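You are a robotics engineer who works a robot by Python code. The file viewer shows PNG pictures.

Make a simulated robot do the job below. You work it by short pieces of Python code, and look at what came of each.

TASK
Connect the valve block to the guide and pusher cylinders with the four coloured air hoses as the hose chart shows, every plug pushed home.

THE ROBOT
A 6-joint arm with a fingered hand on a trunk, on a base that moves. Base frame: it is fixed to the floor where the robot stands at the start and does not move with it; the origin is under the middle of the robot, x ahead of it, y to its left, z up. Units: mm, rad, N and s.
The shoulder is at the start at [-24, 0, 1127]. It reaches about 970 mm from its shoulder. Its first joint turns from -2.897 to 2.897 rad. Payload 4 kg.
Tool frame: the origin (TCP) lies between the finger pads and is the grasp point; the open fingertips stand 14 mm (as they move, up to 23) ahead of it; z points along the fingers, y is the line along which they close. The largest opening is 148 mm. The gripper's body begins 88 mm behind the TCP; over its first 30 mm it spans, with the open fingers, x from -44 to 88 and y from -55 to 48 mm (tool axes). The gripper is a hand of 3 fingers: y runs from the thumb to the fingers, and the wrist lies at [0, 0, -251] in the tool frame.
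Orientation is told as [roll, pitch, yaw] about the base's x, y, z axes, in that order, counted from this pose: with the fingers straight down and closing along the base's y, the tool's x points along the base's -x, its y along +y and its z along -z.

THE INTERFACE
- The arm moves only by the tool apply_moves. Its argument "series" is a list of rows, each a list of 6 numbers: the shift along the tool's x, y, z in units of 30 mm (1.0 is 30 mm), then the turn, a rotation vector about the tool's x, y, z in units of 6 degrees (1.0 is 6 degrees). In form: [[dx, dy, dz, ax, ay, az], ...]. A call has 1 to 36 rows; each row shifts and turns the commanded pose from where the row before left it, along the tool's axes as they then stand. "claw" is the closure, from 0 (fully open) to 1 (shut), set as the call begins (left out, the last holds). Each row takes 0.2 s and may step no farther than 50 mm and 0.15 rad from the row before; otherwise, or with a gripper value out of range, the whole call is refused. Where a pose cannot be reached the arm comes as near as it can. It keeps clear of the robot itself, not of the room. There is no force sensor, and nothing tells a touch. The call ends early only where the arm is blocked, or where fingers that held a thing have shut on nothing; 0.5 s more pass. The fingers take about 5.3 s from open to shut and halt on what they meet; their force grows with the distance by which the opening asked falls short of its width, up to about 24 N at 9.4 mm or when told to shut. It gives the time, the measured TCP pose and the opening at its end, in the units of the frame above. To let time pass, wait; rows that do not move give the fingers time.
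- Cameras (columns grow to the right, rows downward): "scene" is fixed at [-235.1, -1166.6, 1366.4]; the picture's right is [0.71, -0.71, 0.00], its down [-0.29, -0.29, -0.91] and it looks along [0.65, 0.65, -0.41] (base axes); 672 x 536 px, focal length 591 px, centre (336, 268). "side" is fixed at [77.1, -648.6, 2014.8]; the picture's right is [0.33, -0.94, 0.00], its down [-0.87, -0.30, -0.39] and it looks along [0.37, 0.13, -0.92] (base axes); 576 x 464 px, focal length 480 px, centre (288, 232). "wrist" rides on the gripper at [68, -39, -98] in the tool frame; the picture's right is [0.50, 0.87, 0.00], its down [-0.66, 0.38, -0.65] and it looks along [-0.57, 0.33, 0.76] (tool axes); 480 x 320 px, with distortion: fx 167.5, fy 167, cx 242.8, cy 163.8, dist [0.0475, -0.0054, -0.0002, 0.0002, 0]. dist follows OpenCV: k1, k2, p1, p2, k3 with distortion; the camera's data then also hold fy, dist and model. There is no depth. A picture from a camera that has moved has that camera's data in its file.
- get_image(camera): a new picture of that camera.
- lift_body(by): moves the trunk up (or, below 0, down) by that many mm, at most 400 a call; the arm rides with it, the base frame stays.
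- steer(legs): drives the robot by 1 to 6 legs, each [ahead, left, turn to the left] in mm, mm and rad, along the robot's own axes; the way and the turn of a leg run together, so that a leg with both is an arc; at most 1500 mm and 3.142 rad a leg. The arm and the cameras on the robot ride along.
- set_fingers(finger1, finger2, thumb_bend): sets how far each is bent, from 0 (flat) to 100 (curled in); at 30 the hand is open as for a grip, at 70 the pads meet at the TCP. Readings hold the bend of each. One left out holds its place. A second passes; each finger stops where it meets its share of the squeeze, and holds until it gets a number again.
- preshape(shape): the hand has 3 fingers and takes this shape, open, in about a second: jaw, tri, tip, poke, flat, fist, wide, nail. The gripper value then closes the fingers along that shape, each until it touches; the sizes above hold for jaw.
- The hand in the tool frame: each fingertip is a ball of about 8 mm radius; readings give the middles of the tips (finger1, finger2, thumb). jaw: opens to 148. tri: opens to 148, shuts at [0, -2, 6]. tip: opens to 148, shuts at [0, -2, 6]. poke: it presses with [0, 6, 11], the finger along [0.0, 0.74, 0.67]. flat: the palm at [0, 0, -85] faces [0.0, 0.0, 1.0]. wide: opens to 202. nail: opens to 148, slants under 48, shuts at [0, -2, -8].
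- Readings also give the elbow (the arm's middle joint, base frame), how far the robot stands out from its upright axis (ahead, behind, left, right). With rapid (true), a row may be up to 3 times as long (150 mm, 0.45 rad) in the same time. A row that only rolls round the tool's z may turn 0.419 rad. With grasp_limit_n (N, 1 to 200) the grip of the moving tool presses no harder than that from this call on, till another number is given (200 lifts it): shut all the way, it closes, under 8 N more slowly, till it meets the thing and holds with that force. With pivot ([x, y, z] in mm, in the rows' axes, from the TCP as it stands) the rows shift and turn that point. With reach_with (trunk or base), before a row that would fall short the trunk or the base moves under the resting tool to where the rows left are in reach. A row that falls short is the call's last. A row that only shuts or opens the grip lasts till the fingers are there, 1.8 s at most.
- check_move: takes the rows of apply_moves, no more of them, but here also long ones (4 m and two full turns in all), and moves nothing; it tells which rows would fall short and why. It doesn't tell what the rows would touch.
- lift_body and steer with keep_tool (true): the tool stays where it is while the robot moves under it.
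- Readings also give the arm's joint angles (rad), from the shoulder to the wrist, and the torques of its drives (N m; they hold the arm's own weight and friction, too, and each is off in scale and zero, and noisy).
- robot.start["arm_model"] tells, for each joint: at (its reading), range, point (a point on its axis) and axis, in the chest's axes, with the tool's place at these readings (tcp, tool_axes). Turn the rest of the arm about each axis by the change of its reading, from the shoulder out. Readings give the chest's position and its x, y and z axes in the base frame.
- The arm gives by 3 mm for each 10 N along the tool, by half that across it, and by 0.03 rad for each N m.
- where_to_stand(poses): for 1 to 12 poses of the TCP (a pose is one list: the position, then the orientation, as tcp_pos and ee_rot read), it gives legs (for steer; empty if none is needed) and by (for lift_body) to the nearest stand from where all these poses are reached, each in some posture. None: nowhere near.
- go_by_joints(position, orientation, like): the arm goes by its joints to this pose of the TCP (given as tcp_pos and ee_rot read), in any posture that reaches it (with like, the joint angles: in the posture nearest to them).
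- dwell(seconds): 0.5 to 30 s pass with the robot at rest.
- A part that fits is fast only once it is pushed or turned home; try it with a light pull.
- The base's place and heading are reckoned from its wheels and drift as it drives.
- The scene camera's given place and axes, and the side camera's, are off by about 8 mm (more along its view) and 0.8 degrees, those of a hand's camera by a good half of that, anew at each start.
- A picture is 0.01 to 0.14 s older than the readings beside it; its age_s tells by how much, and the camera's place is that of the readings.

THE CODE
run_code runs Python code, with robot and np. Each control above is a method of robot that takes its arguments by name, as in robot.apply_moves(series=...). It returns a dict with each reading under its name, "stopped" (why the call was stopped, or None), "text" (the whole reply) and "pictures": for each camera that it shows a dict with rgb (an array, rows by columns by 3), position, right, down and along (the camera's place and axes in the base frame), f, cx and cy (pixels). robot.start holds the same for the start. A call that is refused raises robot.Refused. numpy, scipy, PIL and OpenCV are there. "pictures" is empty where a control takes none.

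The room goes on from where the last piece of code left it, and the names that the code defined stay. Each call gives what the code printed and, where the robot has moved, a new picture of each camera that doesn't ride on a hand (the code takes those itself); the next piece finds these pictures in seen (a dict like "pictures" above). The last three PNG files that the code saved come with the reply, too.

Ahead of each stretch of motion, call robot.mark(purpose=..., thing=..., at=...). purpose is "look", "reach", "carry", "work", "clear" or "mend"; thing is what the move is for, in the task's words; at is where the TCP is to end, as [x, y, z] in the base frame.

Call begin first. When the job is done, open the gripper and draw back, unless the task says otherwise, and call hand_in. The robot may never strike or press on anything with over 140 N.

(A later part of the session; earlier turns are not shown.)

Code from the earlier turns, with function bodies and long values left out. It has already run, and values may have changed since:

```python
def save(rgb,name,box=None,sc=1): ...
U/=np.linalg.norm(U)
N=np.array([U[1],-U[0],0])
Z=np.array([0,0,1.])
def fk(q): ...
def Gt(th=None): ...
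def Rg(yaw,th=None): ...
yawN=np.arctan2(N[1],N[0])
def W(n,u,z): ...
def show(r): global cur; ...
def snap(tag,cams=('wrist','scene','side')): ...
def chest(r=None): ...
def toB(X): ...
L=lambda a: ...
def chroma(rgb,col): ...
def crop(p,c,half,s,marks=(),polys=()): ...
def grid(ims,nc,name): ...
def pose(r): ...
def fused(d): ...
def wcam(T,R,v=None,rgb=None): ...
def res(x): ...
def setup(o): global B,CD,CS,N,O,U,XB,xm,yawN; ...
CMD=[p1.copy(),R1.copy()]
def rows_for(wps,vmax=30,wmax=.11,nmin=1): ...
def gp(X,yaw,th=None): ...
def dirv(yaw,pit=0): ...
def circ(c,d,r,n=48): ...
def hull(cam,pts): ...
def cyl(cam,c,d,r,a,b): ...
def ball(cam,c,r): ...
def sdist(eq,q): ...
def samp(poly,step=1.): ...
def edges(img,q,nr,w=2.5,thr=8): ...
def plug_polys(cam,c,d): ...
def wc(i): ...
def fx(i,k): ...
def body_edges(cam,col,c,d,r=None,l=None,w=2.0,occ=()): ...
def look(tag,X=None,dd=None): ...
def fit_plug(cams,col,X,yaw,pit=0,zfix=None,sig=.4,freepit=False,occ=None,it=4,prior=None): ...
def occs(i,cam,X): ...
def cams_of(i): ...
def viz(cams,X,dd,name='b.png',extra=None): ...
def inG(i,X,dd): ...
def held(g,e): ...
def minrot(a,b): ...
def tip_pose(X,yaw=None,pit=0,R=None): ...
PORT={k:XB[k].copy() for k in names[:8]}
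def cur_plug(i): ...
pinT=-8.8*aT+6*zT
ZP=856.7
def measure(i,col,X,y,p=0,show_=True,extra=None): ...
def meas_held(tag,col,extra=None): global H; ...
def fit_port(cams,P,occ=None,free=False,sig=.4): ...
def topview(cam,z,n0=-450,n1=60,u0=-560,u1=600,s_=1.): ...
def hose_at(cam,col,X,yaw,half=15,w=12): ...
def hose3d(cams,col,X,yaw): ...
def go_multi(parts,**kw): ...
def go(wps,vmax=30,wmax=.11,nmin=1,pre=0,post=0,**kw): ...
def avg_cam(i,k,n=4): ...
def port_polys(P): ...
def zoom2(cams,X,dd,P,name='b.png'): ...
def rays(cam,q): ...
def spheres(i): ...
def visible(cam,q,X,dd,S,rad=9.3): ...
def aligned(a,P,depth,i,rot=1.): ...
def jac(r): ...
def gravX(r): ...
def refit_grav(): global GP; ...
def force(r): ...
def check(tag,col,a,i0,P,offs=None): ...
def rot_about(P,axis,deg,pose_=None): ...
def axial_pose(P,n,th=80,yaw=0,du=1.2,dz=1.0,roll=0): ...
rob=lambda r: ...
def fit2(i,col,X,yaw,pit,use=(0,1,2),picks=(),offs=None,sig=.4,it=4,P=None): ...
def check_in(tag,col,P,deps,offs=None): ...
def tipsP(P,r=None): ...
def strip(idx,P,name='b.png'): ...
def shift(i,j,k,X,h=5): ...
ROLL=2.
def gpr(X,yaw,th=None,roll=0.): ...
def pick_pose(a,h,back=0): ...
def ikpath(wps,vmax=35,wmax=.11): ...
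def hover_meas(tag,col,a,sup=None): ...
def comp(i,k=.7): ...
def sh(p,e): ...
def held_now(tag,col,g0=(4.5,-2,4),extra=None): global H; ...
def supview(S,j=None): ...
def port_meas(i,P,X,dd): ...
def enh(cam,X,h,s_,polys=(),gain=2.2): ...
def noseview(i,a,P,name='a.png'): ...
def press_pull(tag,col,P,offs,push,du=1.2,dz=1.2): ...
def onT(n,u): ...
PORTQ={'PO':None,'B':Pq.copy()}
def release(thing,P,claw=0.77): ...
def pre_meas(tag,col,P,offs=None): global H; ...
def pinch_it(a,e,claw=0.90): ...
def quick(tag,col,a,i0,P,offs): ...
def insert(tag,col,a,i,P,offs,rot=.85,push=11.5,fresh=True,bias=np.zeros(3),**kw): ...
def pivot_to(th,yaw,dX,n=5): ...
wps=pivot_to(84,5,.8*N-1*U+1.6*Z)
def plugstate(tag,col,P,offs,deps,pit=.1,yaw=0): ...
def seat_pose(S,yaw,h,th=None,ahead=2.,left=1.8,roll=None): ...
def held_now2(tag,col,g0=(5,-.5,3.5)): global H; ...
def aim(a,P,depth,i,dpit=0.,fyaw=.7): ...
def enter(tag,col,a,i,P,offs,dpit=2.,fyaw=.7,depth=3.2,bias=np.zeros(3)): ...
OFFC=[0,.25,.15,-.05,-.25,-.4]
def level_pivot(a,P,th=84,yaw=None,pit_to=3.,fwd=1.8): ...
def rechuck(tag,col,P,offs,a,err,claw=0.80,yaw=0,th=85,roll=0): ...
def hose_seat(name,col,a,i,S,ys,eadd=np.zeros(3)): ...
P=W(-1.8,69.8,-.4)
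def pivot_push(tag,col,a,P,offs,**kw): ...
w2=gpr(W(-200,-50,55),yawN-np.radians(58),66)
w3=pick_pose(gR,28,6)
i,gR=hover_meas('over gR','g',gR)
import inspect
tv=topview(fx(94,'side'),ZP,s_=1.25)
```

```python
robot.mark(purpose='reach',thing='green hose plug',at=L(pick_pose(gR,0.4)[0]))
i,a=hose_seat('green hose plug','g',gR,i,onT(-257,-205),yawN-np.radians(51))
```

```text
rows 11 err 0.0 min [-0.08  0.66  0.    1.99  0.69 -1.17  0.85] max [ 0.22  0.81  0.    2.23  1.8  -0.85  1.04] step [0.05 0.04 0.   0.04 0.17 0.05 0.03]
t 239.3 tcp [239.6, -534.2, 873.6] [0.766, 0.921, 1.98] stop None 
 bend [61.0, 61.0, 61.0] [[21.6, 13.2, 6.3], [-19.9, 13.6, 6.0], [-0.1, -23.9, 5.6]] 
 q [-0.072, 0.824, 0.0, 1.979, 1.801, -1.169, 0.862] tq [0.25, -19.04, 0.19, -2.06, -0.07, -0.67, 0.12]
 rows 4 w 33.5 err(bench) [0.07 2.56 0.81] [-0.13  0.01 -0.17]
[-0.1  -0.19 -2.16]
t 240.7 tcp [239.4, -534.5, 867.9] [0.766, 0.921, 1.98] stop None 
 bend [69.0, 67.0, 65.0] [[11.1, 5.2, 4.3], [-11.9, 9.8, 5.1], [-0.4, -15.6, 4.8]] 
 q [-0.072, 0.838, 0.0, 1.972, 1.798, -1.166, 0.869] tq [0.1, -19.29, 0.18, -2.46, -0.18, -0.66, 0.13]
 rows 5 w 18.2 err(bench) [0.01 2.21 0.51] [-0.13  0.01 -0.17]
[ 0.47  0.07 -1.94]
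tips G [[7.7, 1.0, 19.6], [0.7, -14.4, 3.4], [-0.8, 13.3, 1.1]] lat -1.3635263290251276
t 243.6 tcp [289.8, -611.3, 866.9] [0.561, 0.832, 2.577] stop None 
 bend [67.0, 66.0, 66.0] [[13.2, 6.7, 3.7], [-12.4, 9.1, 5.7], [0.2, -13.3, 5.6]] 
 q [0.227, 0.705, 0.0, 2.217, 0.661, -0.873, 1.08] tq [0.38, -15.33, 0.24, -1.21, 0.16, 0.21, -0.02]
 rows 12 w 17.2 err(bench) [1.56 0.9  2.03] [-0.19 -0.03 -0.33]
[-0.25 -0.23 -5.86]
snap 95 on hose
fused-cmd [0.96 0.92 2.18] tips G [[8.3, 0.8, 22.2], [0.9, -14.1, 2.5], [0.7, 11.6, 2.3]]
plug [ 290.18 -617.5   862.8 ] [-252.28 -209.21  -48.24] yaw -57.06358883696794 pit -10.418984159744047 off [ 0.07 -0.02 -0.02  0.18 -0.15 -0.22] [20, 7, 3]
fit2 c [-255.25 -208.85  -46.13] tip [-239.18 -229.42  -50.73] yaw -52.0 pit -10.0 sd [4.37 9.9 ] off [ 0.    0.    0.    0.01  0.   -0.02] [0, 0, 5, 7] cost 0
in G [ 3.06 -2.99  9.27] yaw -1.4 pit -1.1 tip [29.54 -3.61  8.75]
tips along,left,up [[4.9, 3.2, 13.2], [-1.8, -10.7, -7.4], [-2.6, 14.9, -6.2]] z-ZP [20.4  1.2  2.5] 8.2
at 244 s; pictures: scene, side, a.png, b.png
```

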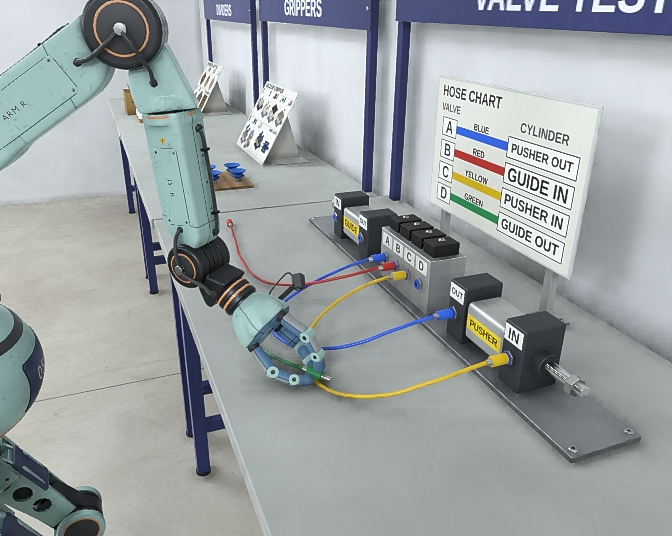

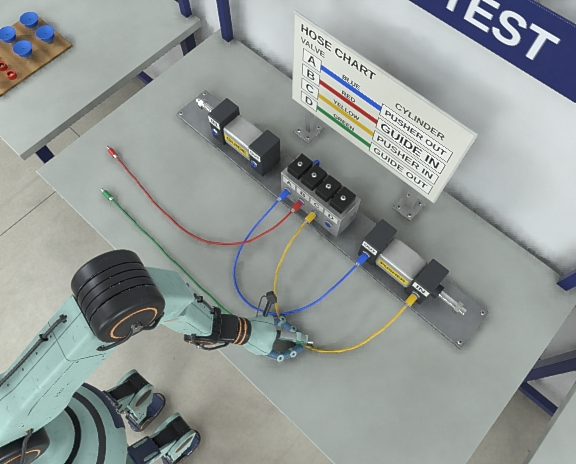

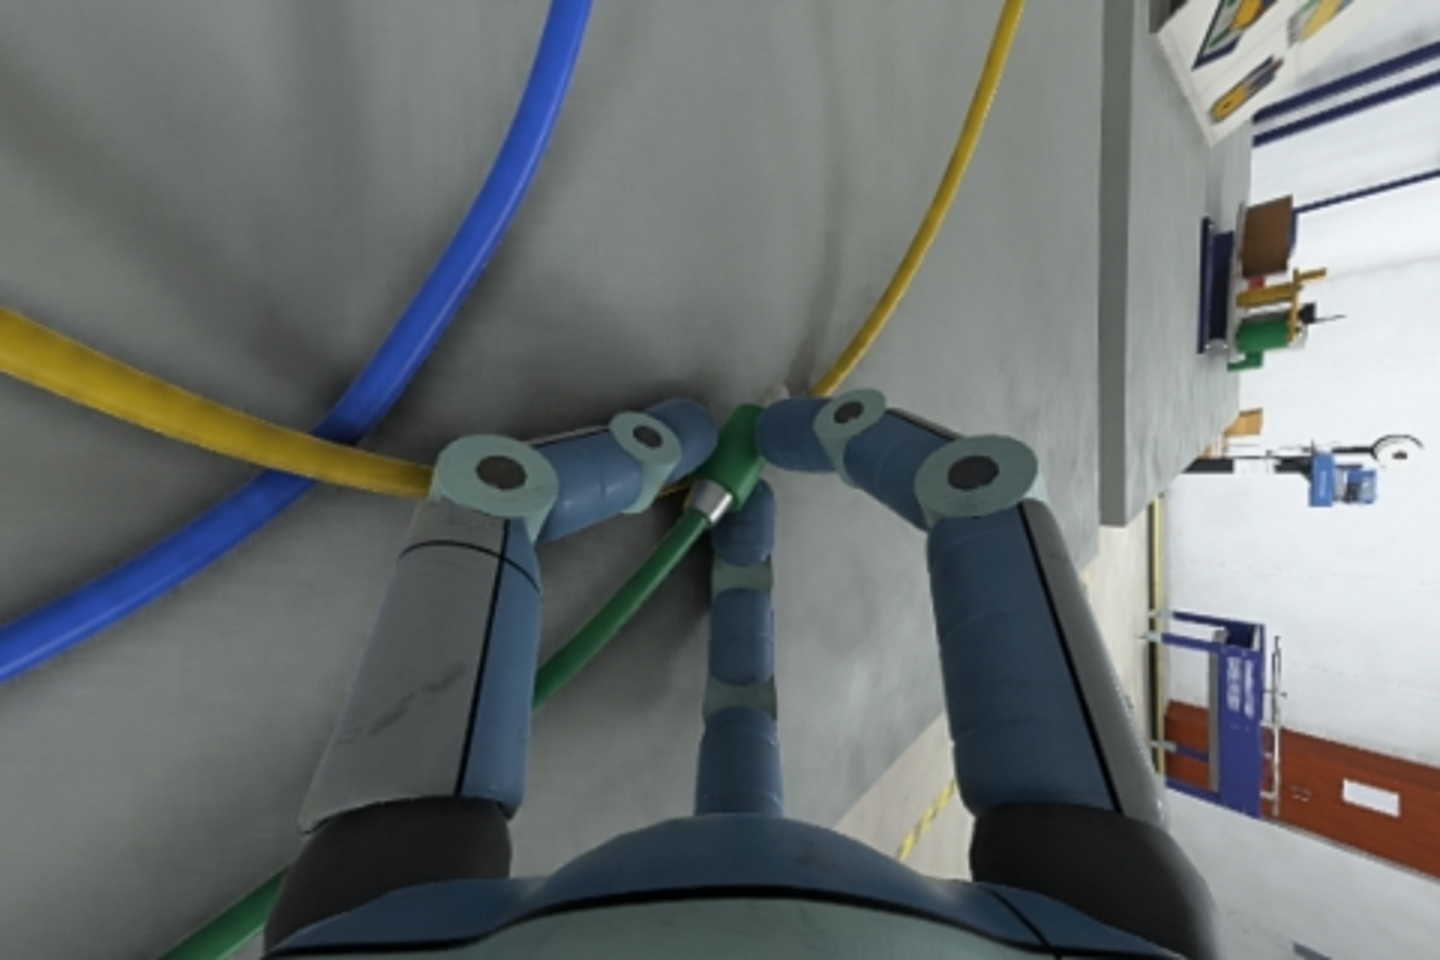

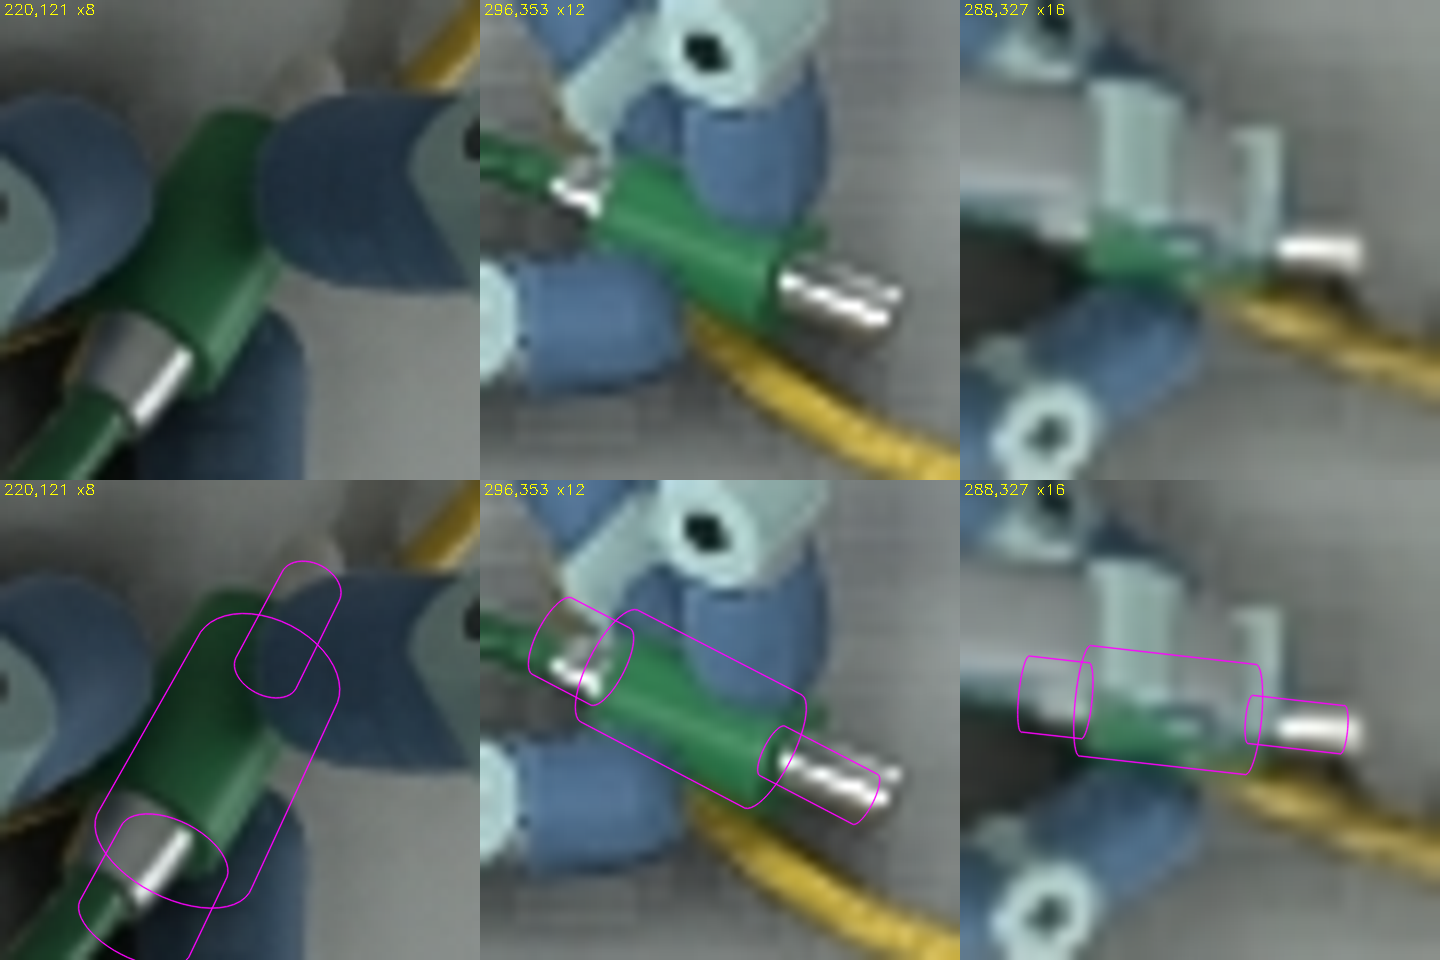

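```python
cams=cams_of(i);X=W(-252.28,-209.21,-48.24)
m=fit_plug(cams,'g',X,yawN-np.radians(57),np.radians(-10),freepit=True,occ=[occs(i,c,X) for c in cams]);dd=dirv(m[1],m[2]);inG(i,m[0],dd)
viz(cams,m[0],dd)
print(PORT.keys(),{k:toB(v) for k,v in PORTQ.items()})
P=W(-1.6,-68.8,-.3)
H=held(np.array([4.5,-1.5,4.3]),dirv(np.radians(-6),np.radians(7)))
rad=np.radians
wps=[gpr(onT(-246,-208)+13*Z,yawN-rad(48),60,ROLL),
     gpr(onT(-215,-195)+26*Z,yawN-rad(38),66,2),
     gpr(onT(-165,-150)+42*Z,yawN-rad(22),72,1),
     gpr(onT(-112,-100)+60*Z,yawN-rad(6),76,0),
     tip_pose(P-34*N+12*Z-3*U,R=Rg(yawN+rad(4),rad(73))),
     tip_pose(P-7*N,R=Rg(yawN+rad(5),rad(68)))]
ikpath(wps)
for w in wps: print(toB(w[0]+w[1]@pinT))
save(topview(fx(i,'side'),ZP,s_=1.25),'a.png')
```

```text
plug [ 290.57 -616.79  863.61] [-252.21 -208.4   -47.43] yaw -58.92657589139033 pit -12.545818744950846 off [ 0.07  0.09  0.19  0.15 -0.18 -0.36] [22, 7, 3]
in G [ 4.81 -0.42  8.07] yaw -8.3 pit -3.3 tip [30.99 -4.22  6.52]
Traceback (most recent call last):
  File "code117", line 4, in <module>
    print(PORT.keys(),{k:toB(v) for k,v in PORTQ.items()})
                         ~~~^^^
  File "code8", line 4, in toB
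    def toB(X): return (np.array(X)-O)@B.T
                        ~~~~~~~~~~~^~
TypeError: unsupported operand type(s) for -: 'NoneType' and 'float'
at 244 s; pictures: b.png
```

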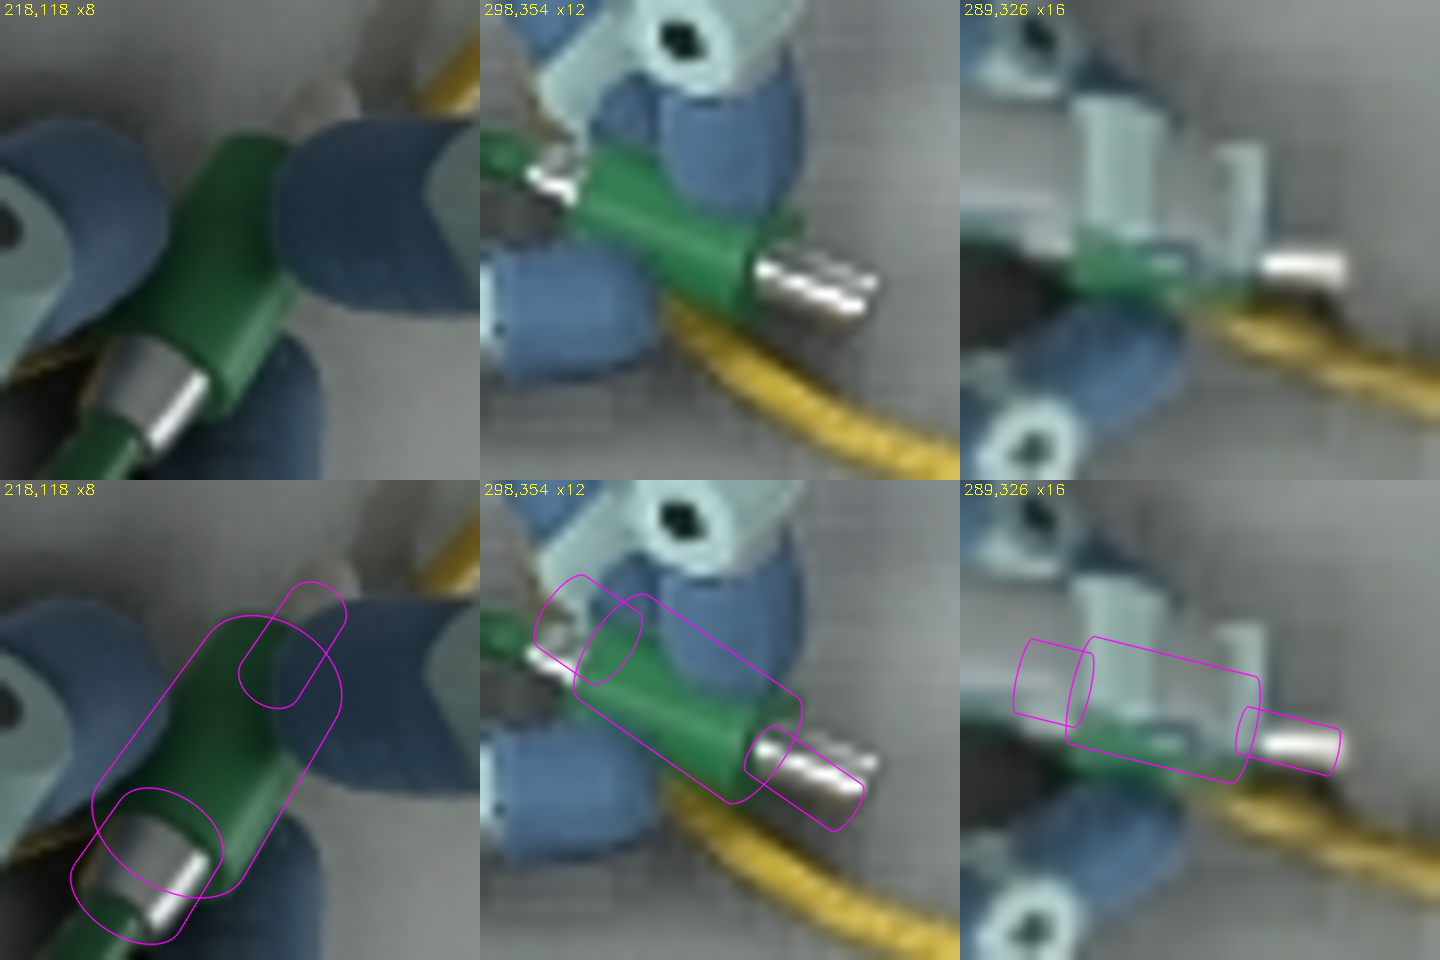

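```python
def chroma(rgb,col):
    a=rgb.astype(np.float32);R_,G_,B_=a[...,0],a[...,1],a[...,2]
    if col=='g': return 2.5*np.clip(G_-np.maximum(R_,.55*R_+.45*B_),1,None)
    return {'b':B_-(R_+G_)/2,'r':R_-(G_+B_)/2,'y':(R_+G_)/2-B_}[col]
cams=cams_of(i);X=W(-252.28,-209.21,-48.24)
m=fit_plug(cams,'g',X,yawN-np.radians(53),np.radians(-5),freepit=True,occ=[occs(i,c,X) for c in cams]);dd=dirv(m[1],m[2]);inG(i,m[0],dd)
a=fit2(i,'g',*m,it=6);dd=dirv(a[1],a[2]);inG(i,a[0],dd)
viz(cams,a[0],dd)
ch=np.clip(chroma(cams[0]['rgb'],'g')*2,0,255).astype(np.uint8)[110:190,210:290];save(np.dstack([ch]*3),'a.png',None,8)
```

```text
plug [ 290.23 -617.54  862.89] [-252.23 -209.23  -48.15] yaw -57.37326841310356 pit -10.879881294233316 off [ 0.07  0.02  0.03  0.16 -0.16 -0.28] [30, 7, 3]
in G [ 5.55 -0.99  7.48] yaw -6.7 pit -1.7 tip [31.85 -4.07  6.68]
fit2 c [-253.1  -209.79  -48.94] tip [-236.99 -230.78  -50.39] yaw -52.5 pit -3.1 sd [0.62 0.8 ] off [ 0.29  0.42  0.17  0.09 -0.15 -0.35] [41, 21, 14, 11] cost 10
in G [ 5.55 -2.07  6.75] yaw -1.5 pit 5.8 tip [31.91 -2.74  9.41]
at 244 s; pictures: b.png, a.png
```

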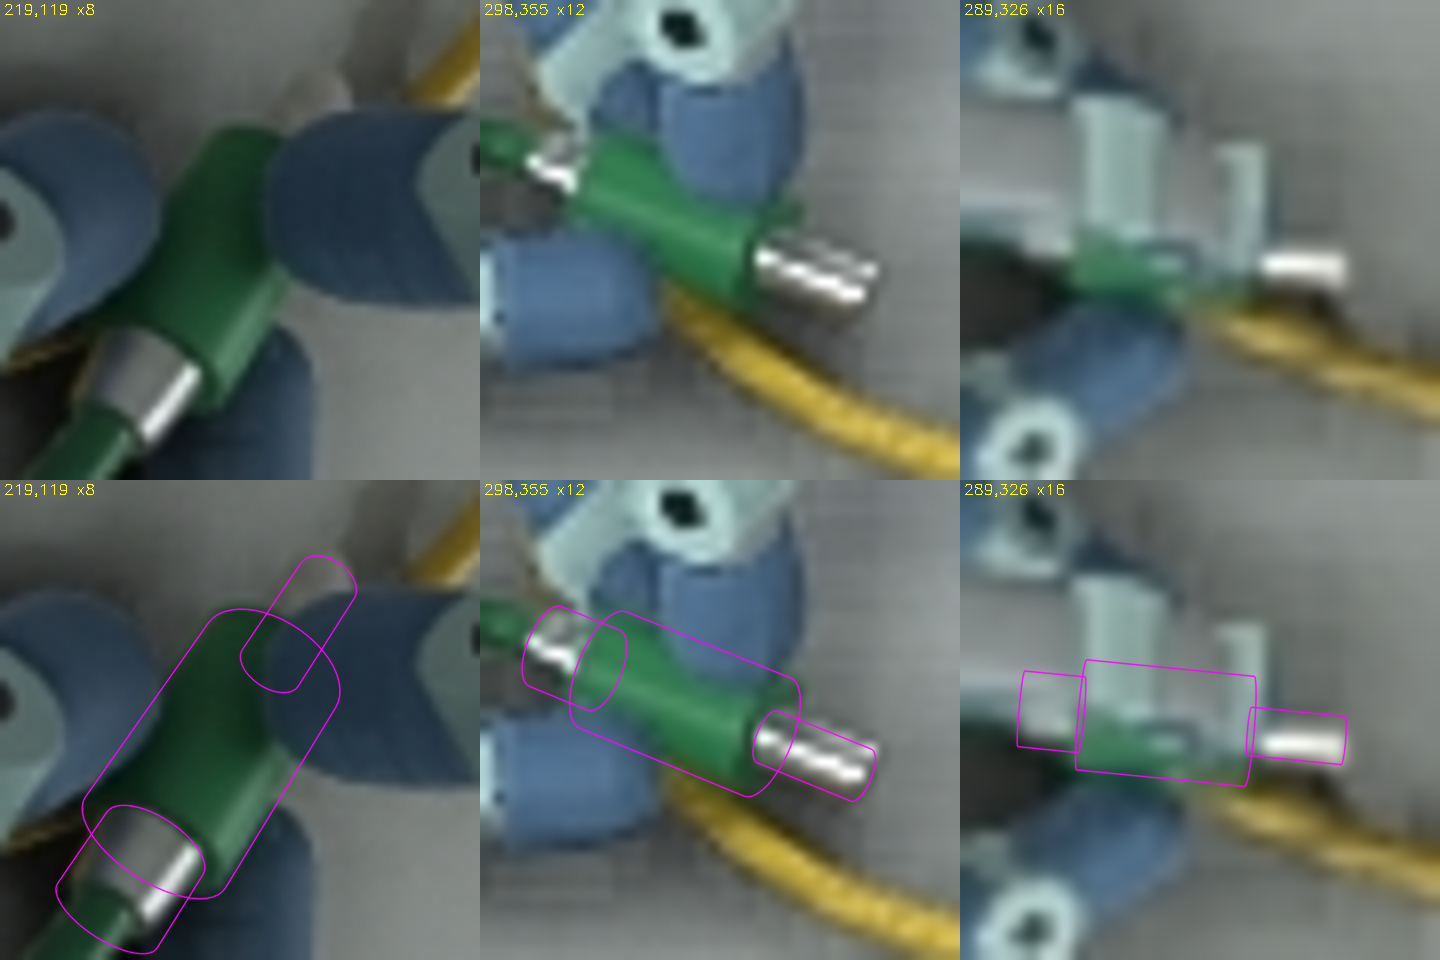

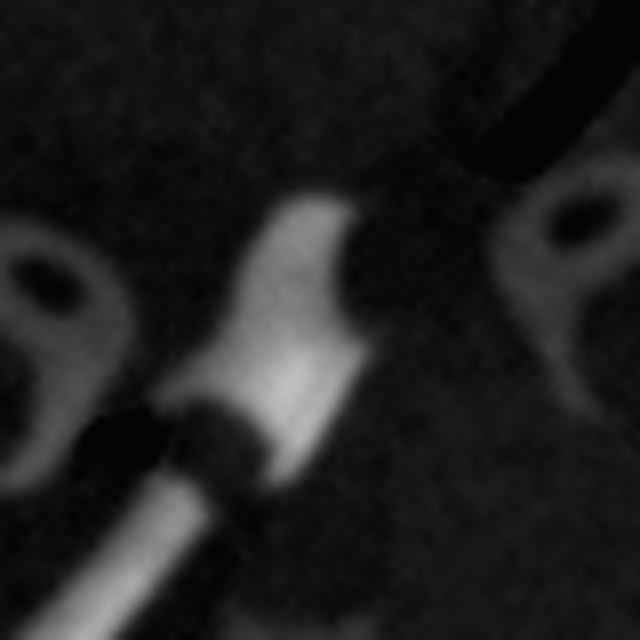

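```python
P=W(-1.6,-68.8,-.3)
H=held(np.array([5.2,-1.7,5.0]),dirv(np.radians(-5),np.radians(7)))
rad=np.radians
wps=[gpr(onT(-247,-207)+12*Z,yawN-rad(49),60,3),
     gpr(onT(-218,-195)+25*Z,yawN-rad(39),66,2),
     gpr(onT(-168,-152)+41*Z,yawN-rad(22),72,1),
     gpr(onT(-114,-102)+58*Z,yawN-rad(6),76,0),
     tip_pose(P-34*N+12*Z-4*U,R=Rg(yawN+rad(3),rad(73))),
     tip_pose(P-7.5*N,R=Rg(yawN+rad(5),rad(68)))]
ikpath(wps)
for w in wps: print(toB(w[0]+w[1]@pinT))
robot.mark(purpose='carry',thing='green hose plug',at=L(wps[-1][0]))
go(wps,vmax=33,wmax=.11)
i,a,Pq=pre_meas('pre D','g',P,OFFC)
```

```text
rows 14 err 0.0 min [ 0.23  0.71  0.    1.79 -0.44 -1.2   1.09] max [ 0.27  0.84  0.    2.23  0.63 -0.83  1.25] step [0.01 0.01 0.   0.07 0.13 0.1  0.04]
[-247.   -207.    -42.34]
[-218.   -195.    -29.34]
[-168.   -152.    -13.34]
[-114.   -102.      3.66]
[-65.5  -70.37  -1.34]
[-40.08 -67.5  -10.7 ]
t 247.0 tcp [538.8, -572.5, 912.7] [0.897, 0.93, -2.466] stop None 
 bend [67.0, 66.0, 66.0] [[11.4, 6.6, 3.9], [-12.6, 9.5, 5.5], [-0.3, -15.5, 5.5]] 
 q [0.253, 0.831, 0.0, 1.794, -0.435, -0.836, 1.25] tq [0.96, -21.8, 0.37, -5.43, 0.24, -1.11, 0.09]
 rows 14 w 15.6 err(bench) [-0.51 -0.17  1.95] [-0.21 -0.12  0.17]
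snap 96 pre D
fused-cmd [-0.69  0.48  1.74] tips G [[7.7, -0.0, 20.7], [0.7, -14.5, 2.6], [-0.1, 13.3, 0.9]]
plug [ 546.53 -575.98  907.69] [-34.38 -67.94  -3.35] yaw -1.0306688551669592 pit 6.489874673848839 off [-0.01  0.11  0.25  0.01 -0.38 -0.27] [32, 6, 3]
port [ 576.45 -590.01  910.53] [ -1.35 -68.73  -0.51] [9.2 4.5 2.3] off [-0.05  0.14  0.12 -0.04 -0.07 -0.51] [(57, 22), (28, 9), (21, 0)]
fit2 c [-34.65 -68.22  -3.19] tip [ -8.59 -67.5    1.55] yaw 1.6 pit 10.3 sd [0.64 0.78] off [ 0.36  0.22  0.36  0.27 -0.54 -0.48] [42, 26, 14, 4] cost 9
in G [ 6.37 -1.73  5.32] yaw -3.5 pit 6.3 tip [32.66 -3.35  8.21]
tip-port [-7.25  1.23  2.06]
at 247 s; pictures: scene, side, a.png, b.png, c.png
```

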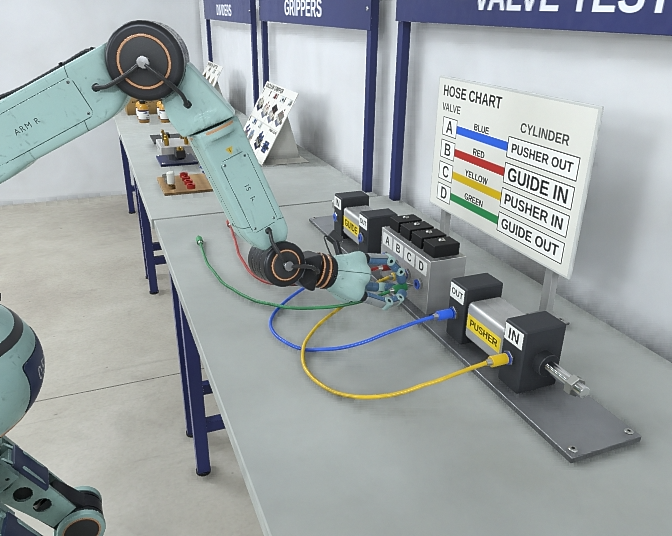

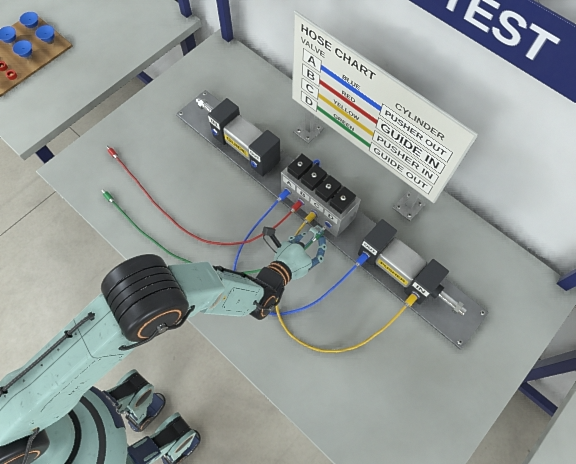

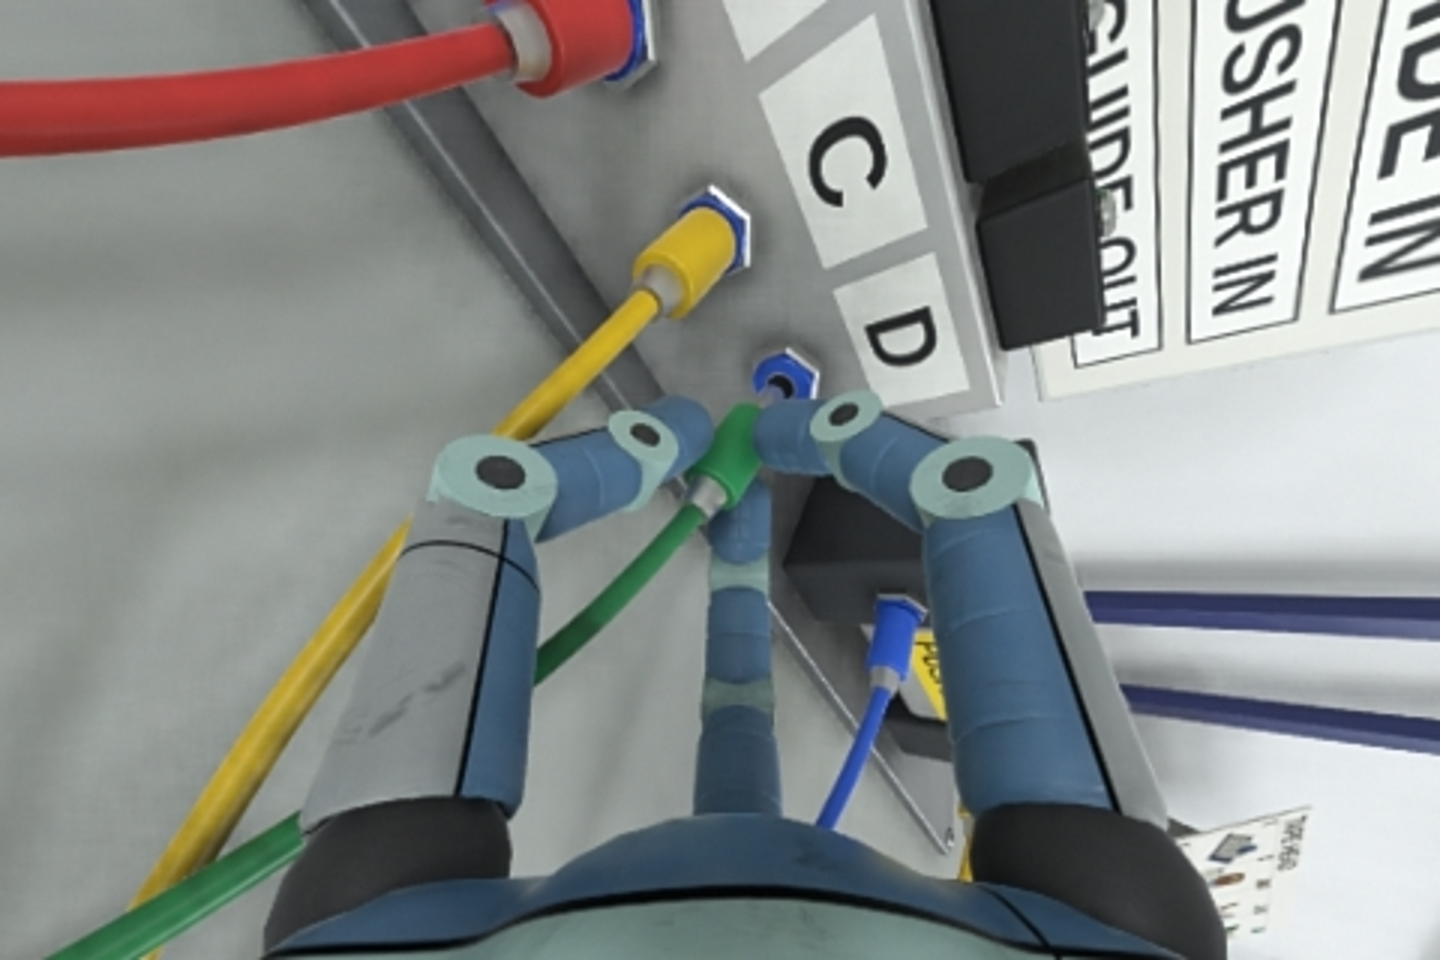

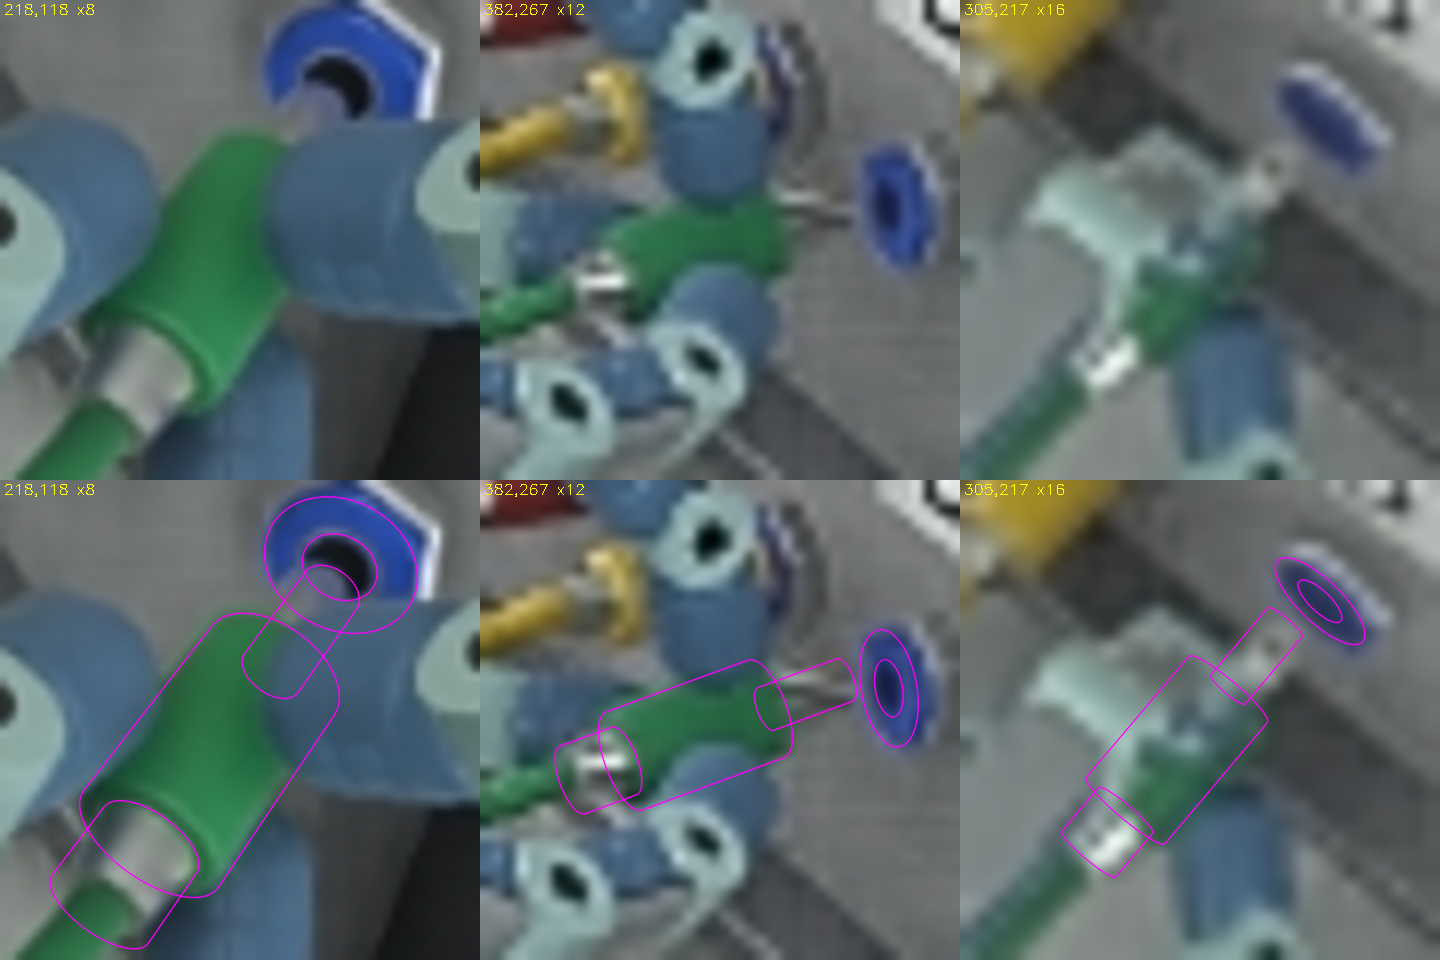

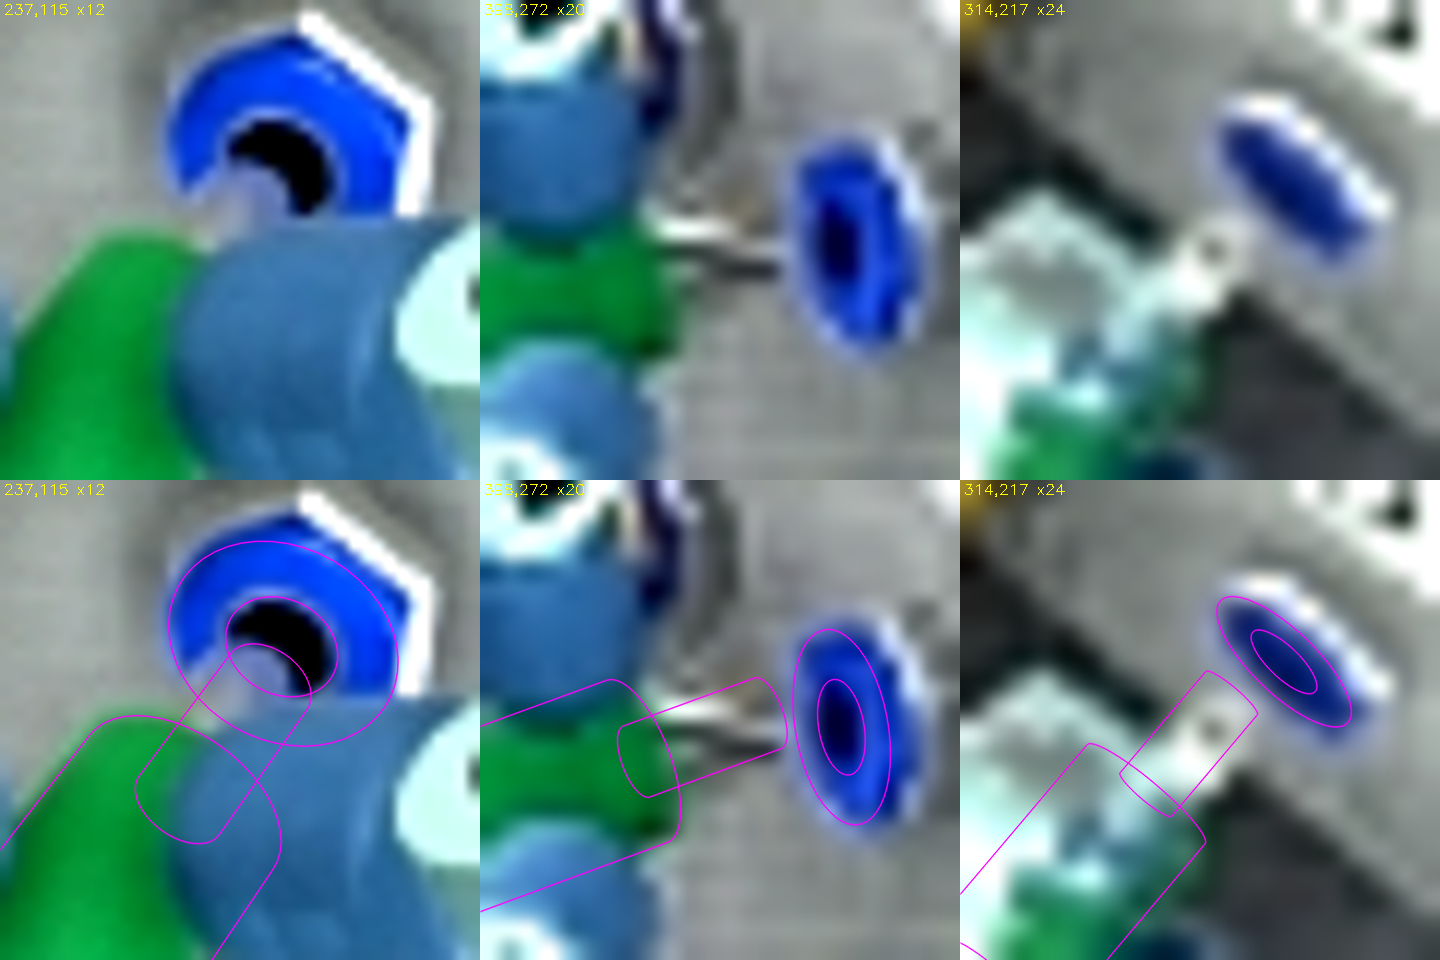

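```python
OFFD=[0,.15,.15,-.05,-.15,-.45];PORTQ['D']=Pq
robot.mark(purpose='work',thing='green hose plug into valve port D',at=L(Pq-18*N))
i,a=enter('D','g',a,i,Pq,OFFD,dpit=0,fyaw=.5)
```

```text
snap 97 again D
fit2 c [-34.69 -68.2   -3.18] tip [ -8.65 -67.35   1.68] yaw 1.9 pit 10.6 sd [0.64 0.78] off [ 0.29  0.31  0.29  0.24 -0.38 -0.69] [42, 27, 14, 4] cost 11
in G [ 6.34 -1.71  5.34] yaw -3.2 pit 6.5 tip [32.62 -3.19  8.34]
tip-port [-7.31  1.38  2.19]
t 248.1 tcp [543.3, -573.8, 910.5] [0.892, 0.929, -2.492] stop None 
 bend [67.0, 66.0, 66.0] [[13.0, 6.9, 4.5], [-13.2, 9.1, 6.0], [-0.3, -15.5, 5.5]] 
 q [0.241, 0.841, 0.0, 1.777, -0.4, -0.822, 1.239] tq [0.91, -22.05, 0.15, -5.93, 0.17, -1.22, 0.08]
 rows 3 w 13.6 err(bench) [-1.39  1.27  1.94] [-0.18  0.07 -0.15]
snap 98 mouth D
fit2 c [-28.81 -68.55  -6.68] tip [ -2.85 -68.31  -1.39] yaw 0.5 pit 11.5 sd [0.65 0.82] off [ 0.1   0.37  0.46  0.17 -0.43 -0.64] [44, 26, 17, 5] cost 13
in G [ 6.88 -2.27  4.4 ] yaw -3.4 pit 7.6 tip [33.1  -3.85  7.9 ]
tip-port [-1.5   0.43 -0.88]
t 249.1 tcp [546.4, -576.3, 910.0] [0.89, 0.928, -2.492] stop None 
 bend [66.0, 66.0, 66.0] [[14.4, 7.3, 4.8], [-13.2, 9.1, 6.0], [-0.3, -16.1, 6.0]] 
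 q [0.243, 0.845, 0.0, 1.761, -0.405, -0.812, 1.246] tq [0.85, -22.76, 0.31, -6.02, 0.39, -1.28, 0.11]
 rows 4 w 14.9 err(bench) [-2.24  0.66  0.56] [-0.19  0.15 -0.06]
  tips [[-22.6, 2.1, 12.6], [-29.1, -13.8, -9.1], [-31.6, 14.3, -10.5]] mean [-27.7   0.9  -2.4] r [16.1 16.  16.1] F [ 3.2 -0.7 -0.7]
snap 99 in D
fit2 c [-25.79 -70.05  -6.57] tip [ -0.24 -69.21   0.4 ] yaw 1.9 pit 15.3 sd [0.7  0.86] off [ 0.03  0.52  0.52  0.27 -0.37 -0.79] [49, 23, 19, 6] cost 12
in G [ 6.39 -1.99  4.61] yaw -2.1 pit 11.3 tip [32.36 -2.94  9.82]
tip-port [ 1.11 -0.48  0.91]
at 249 s; pictures: scene, side, a.png, b.png
```

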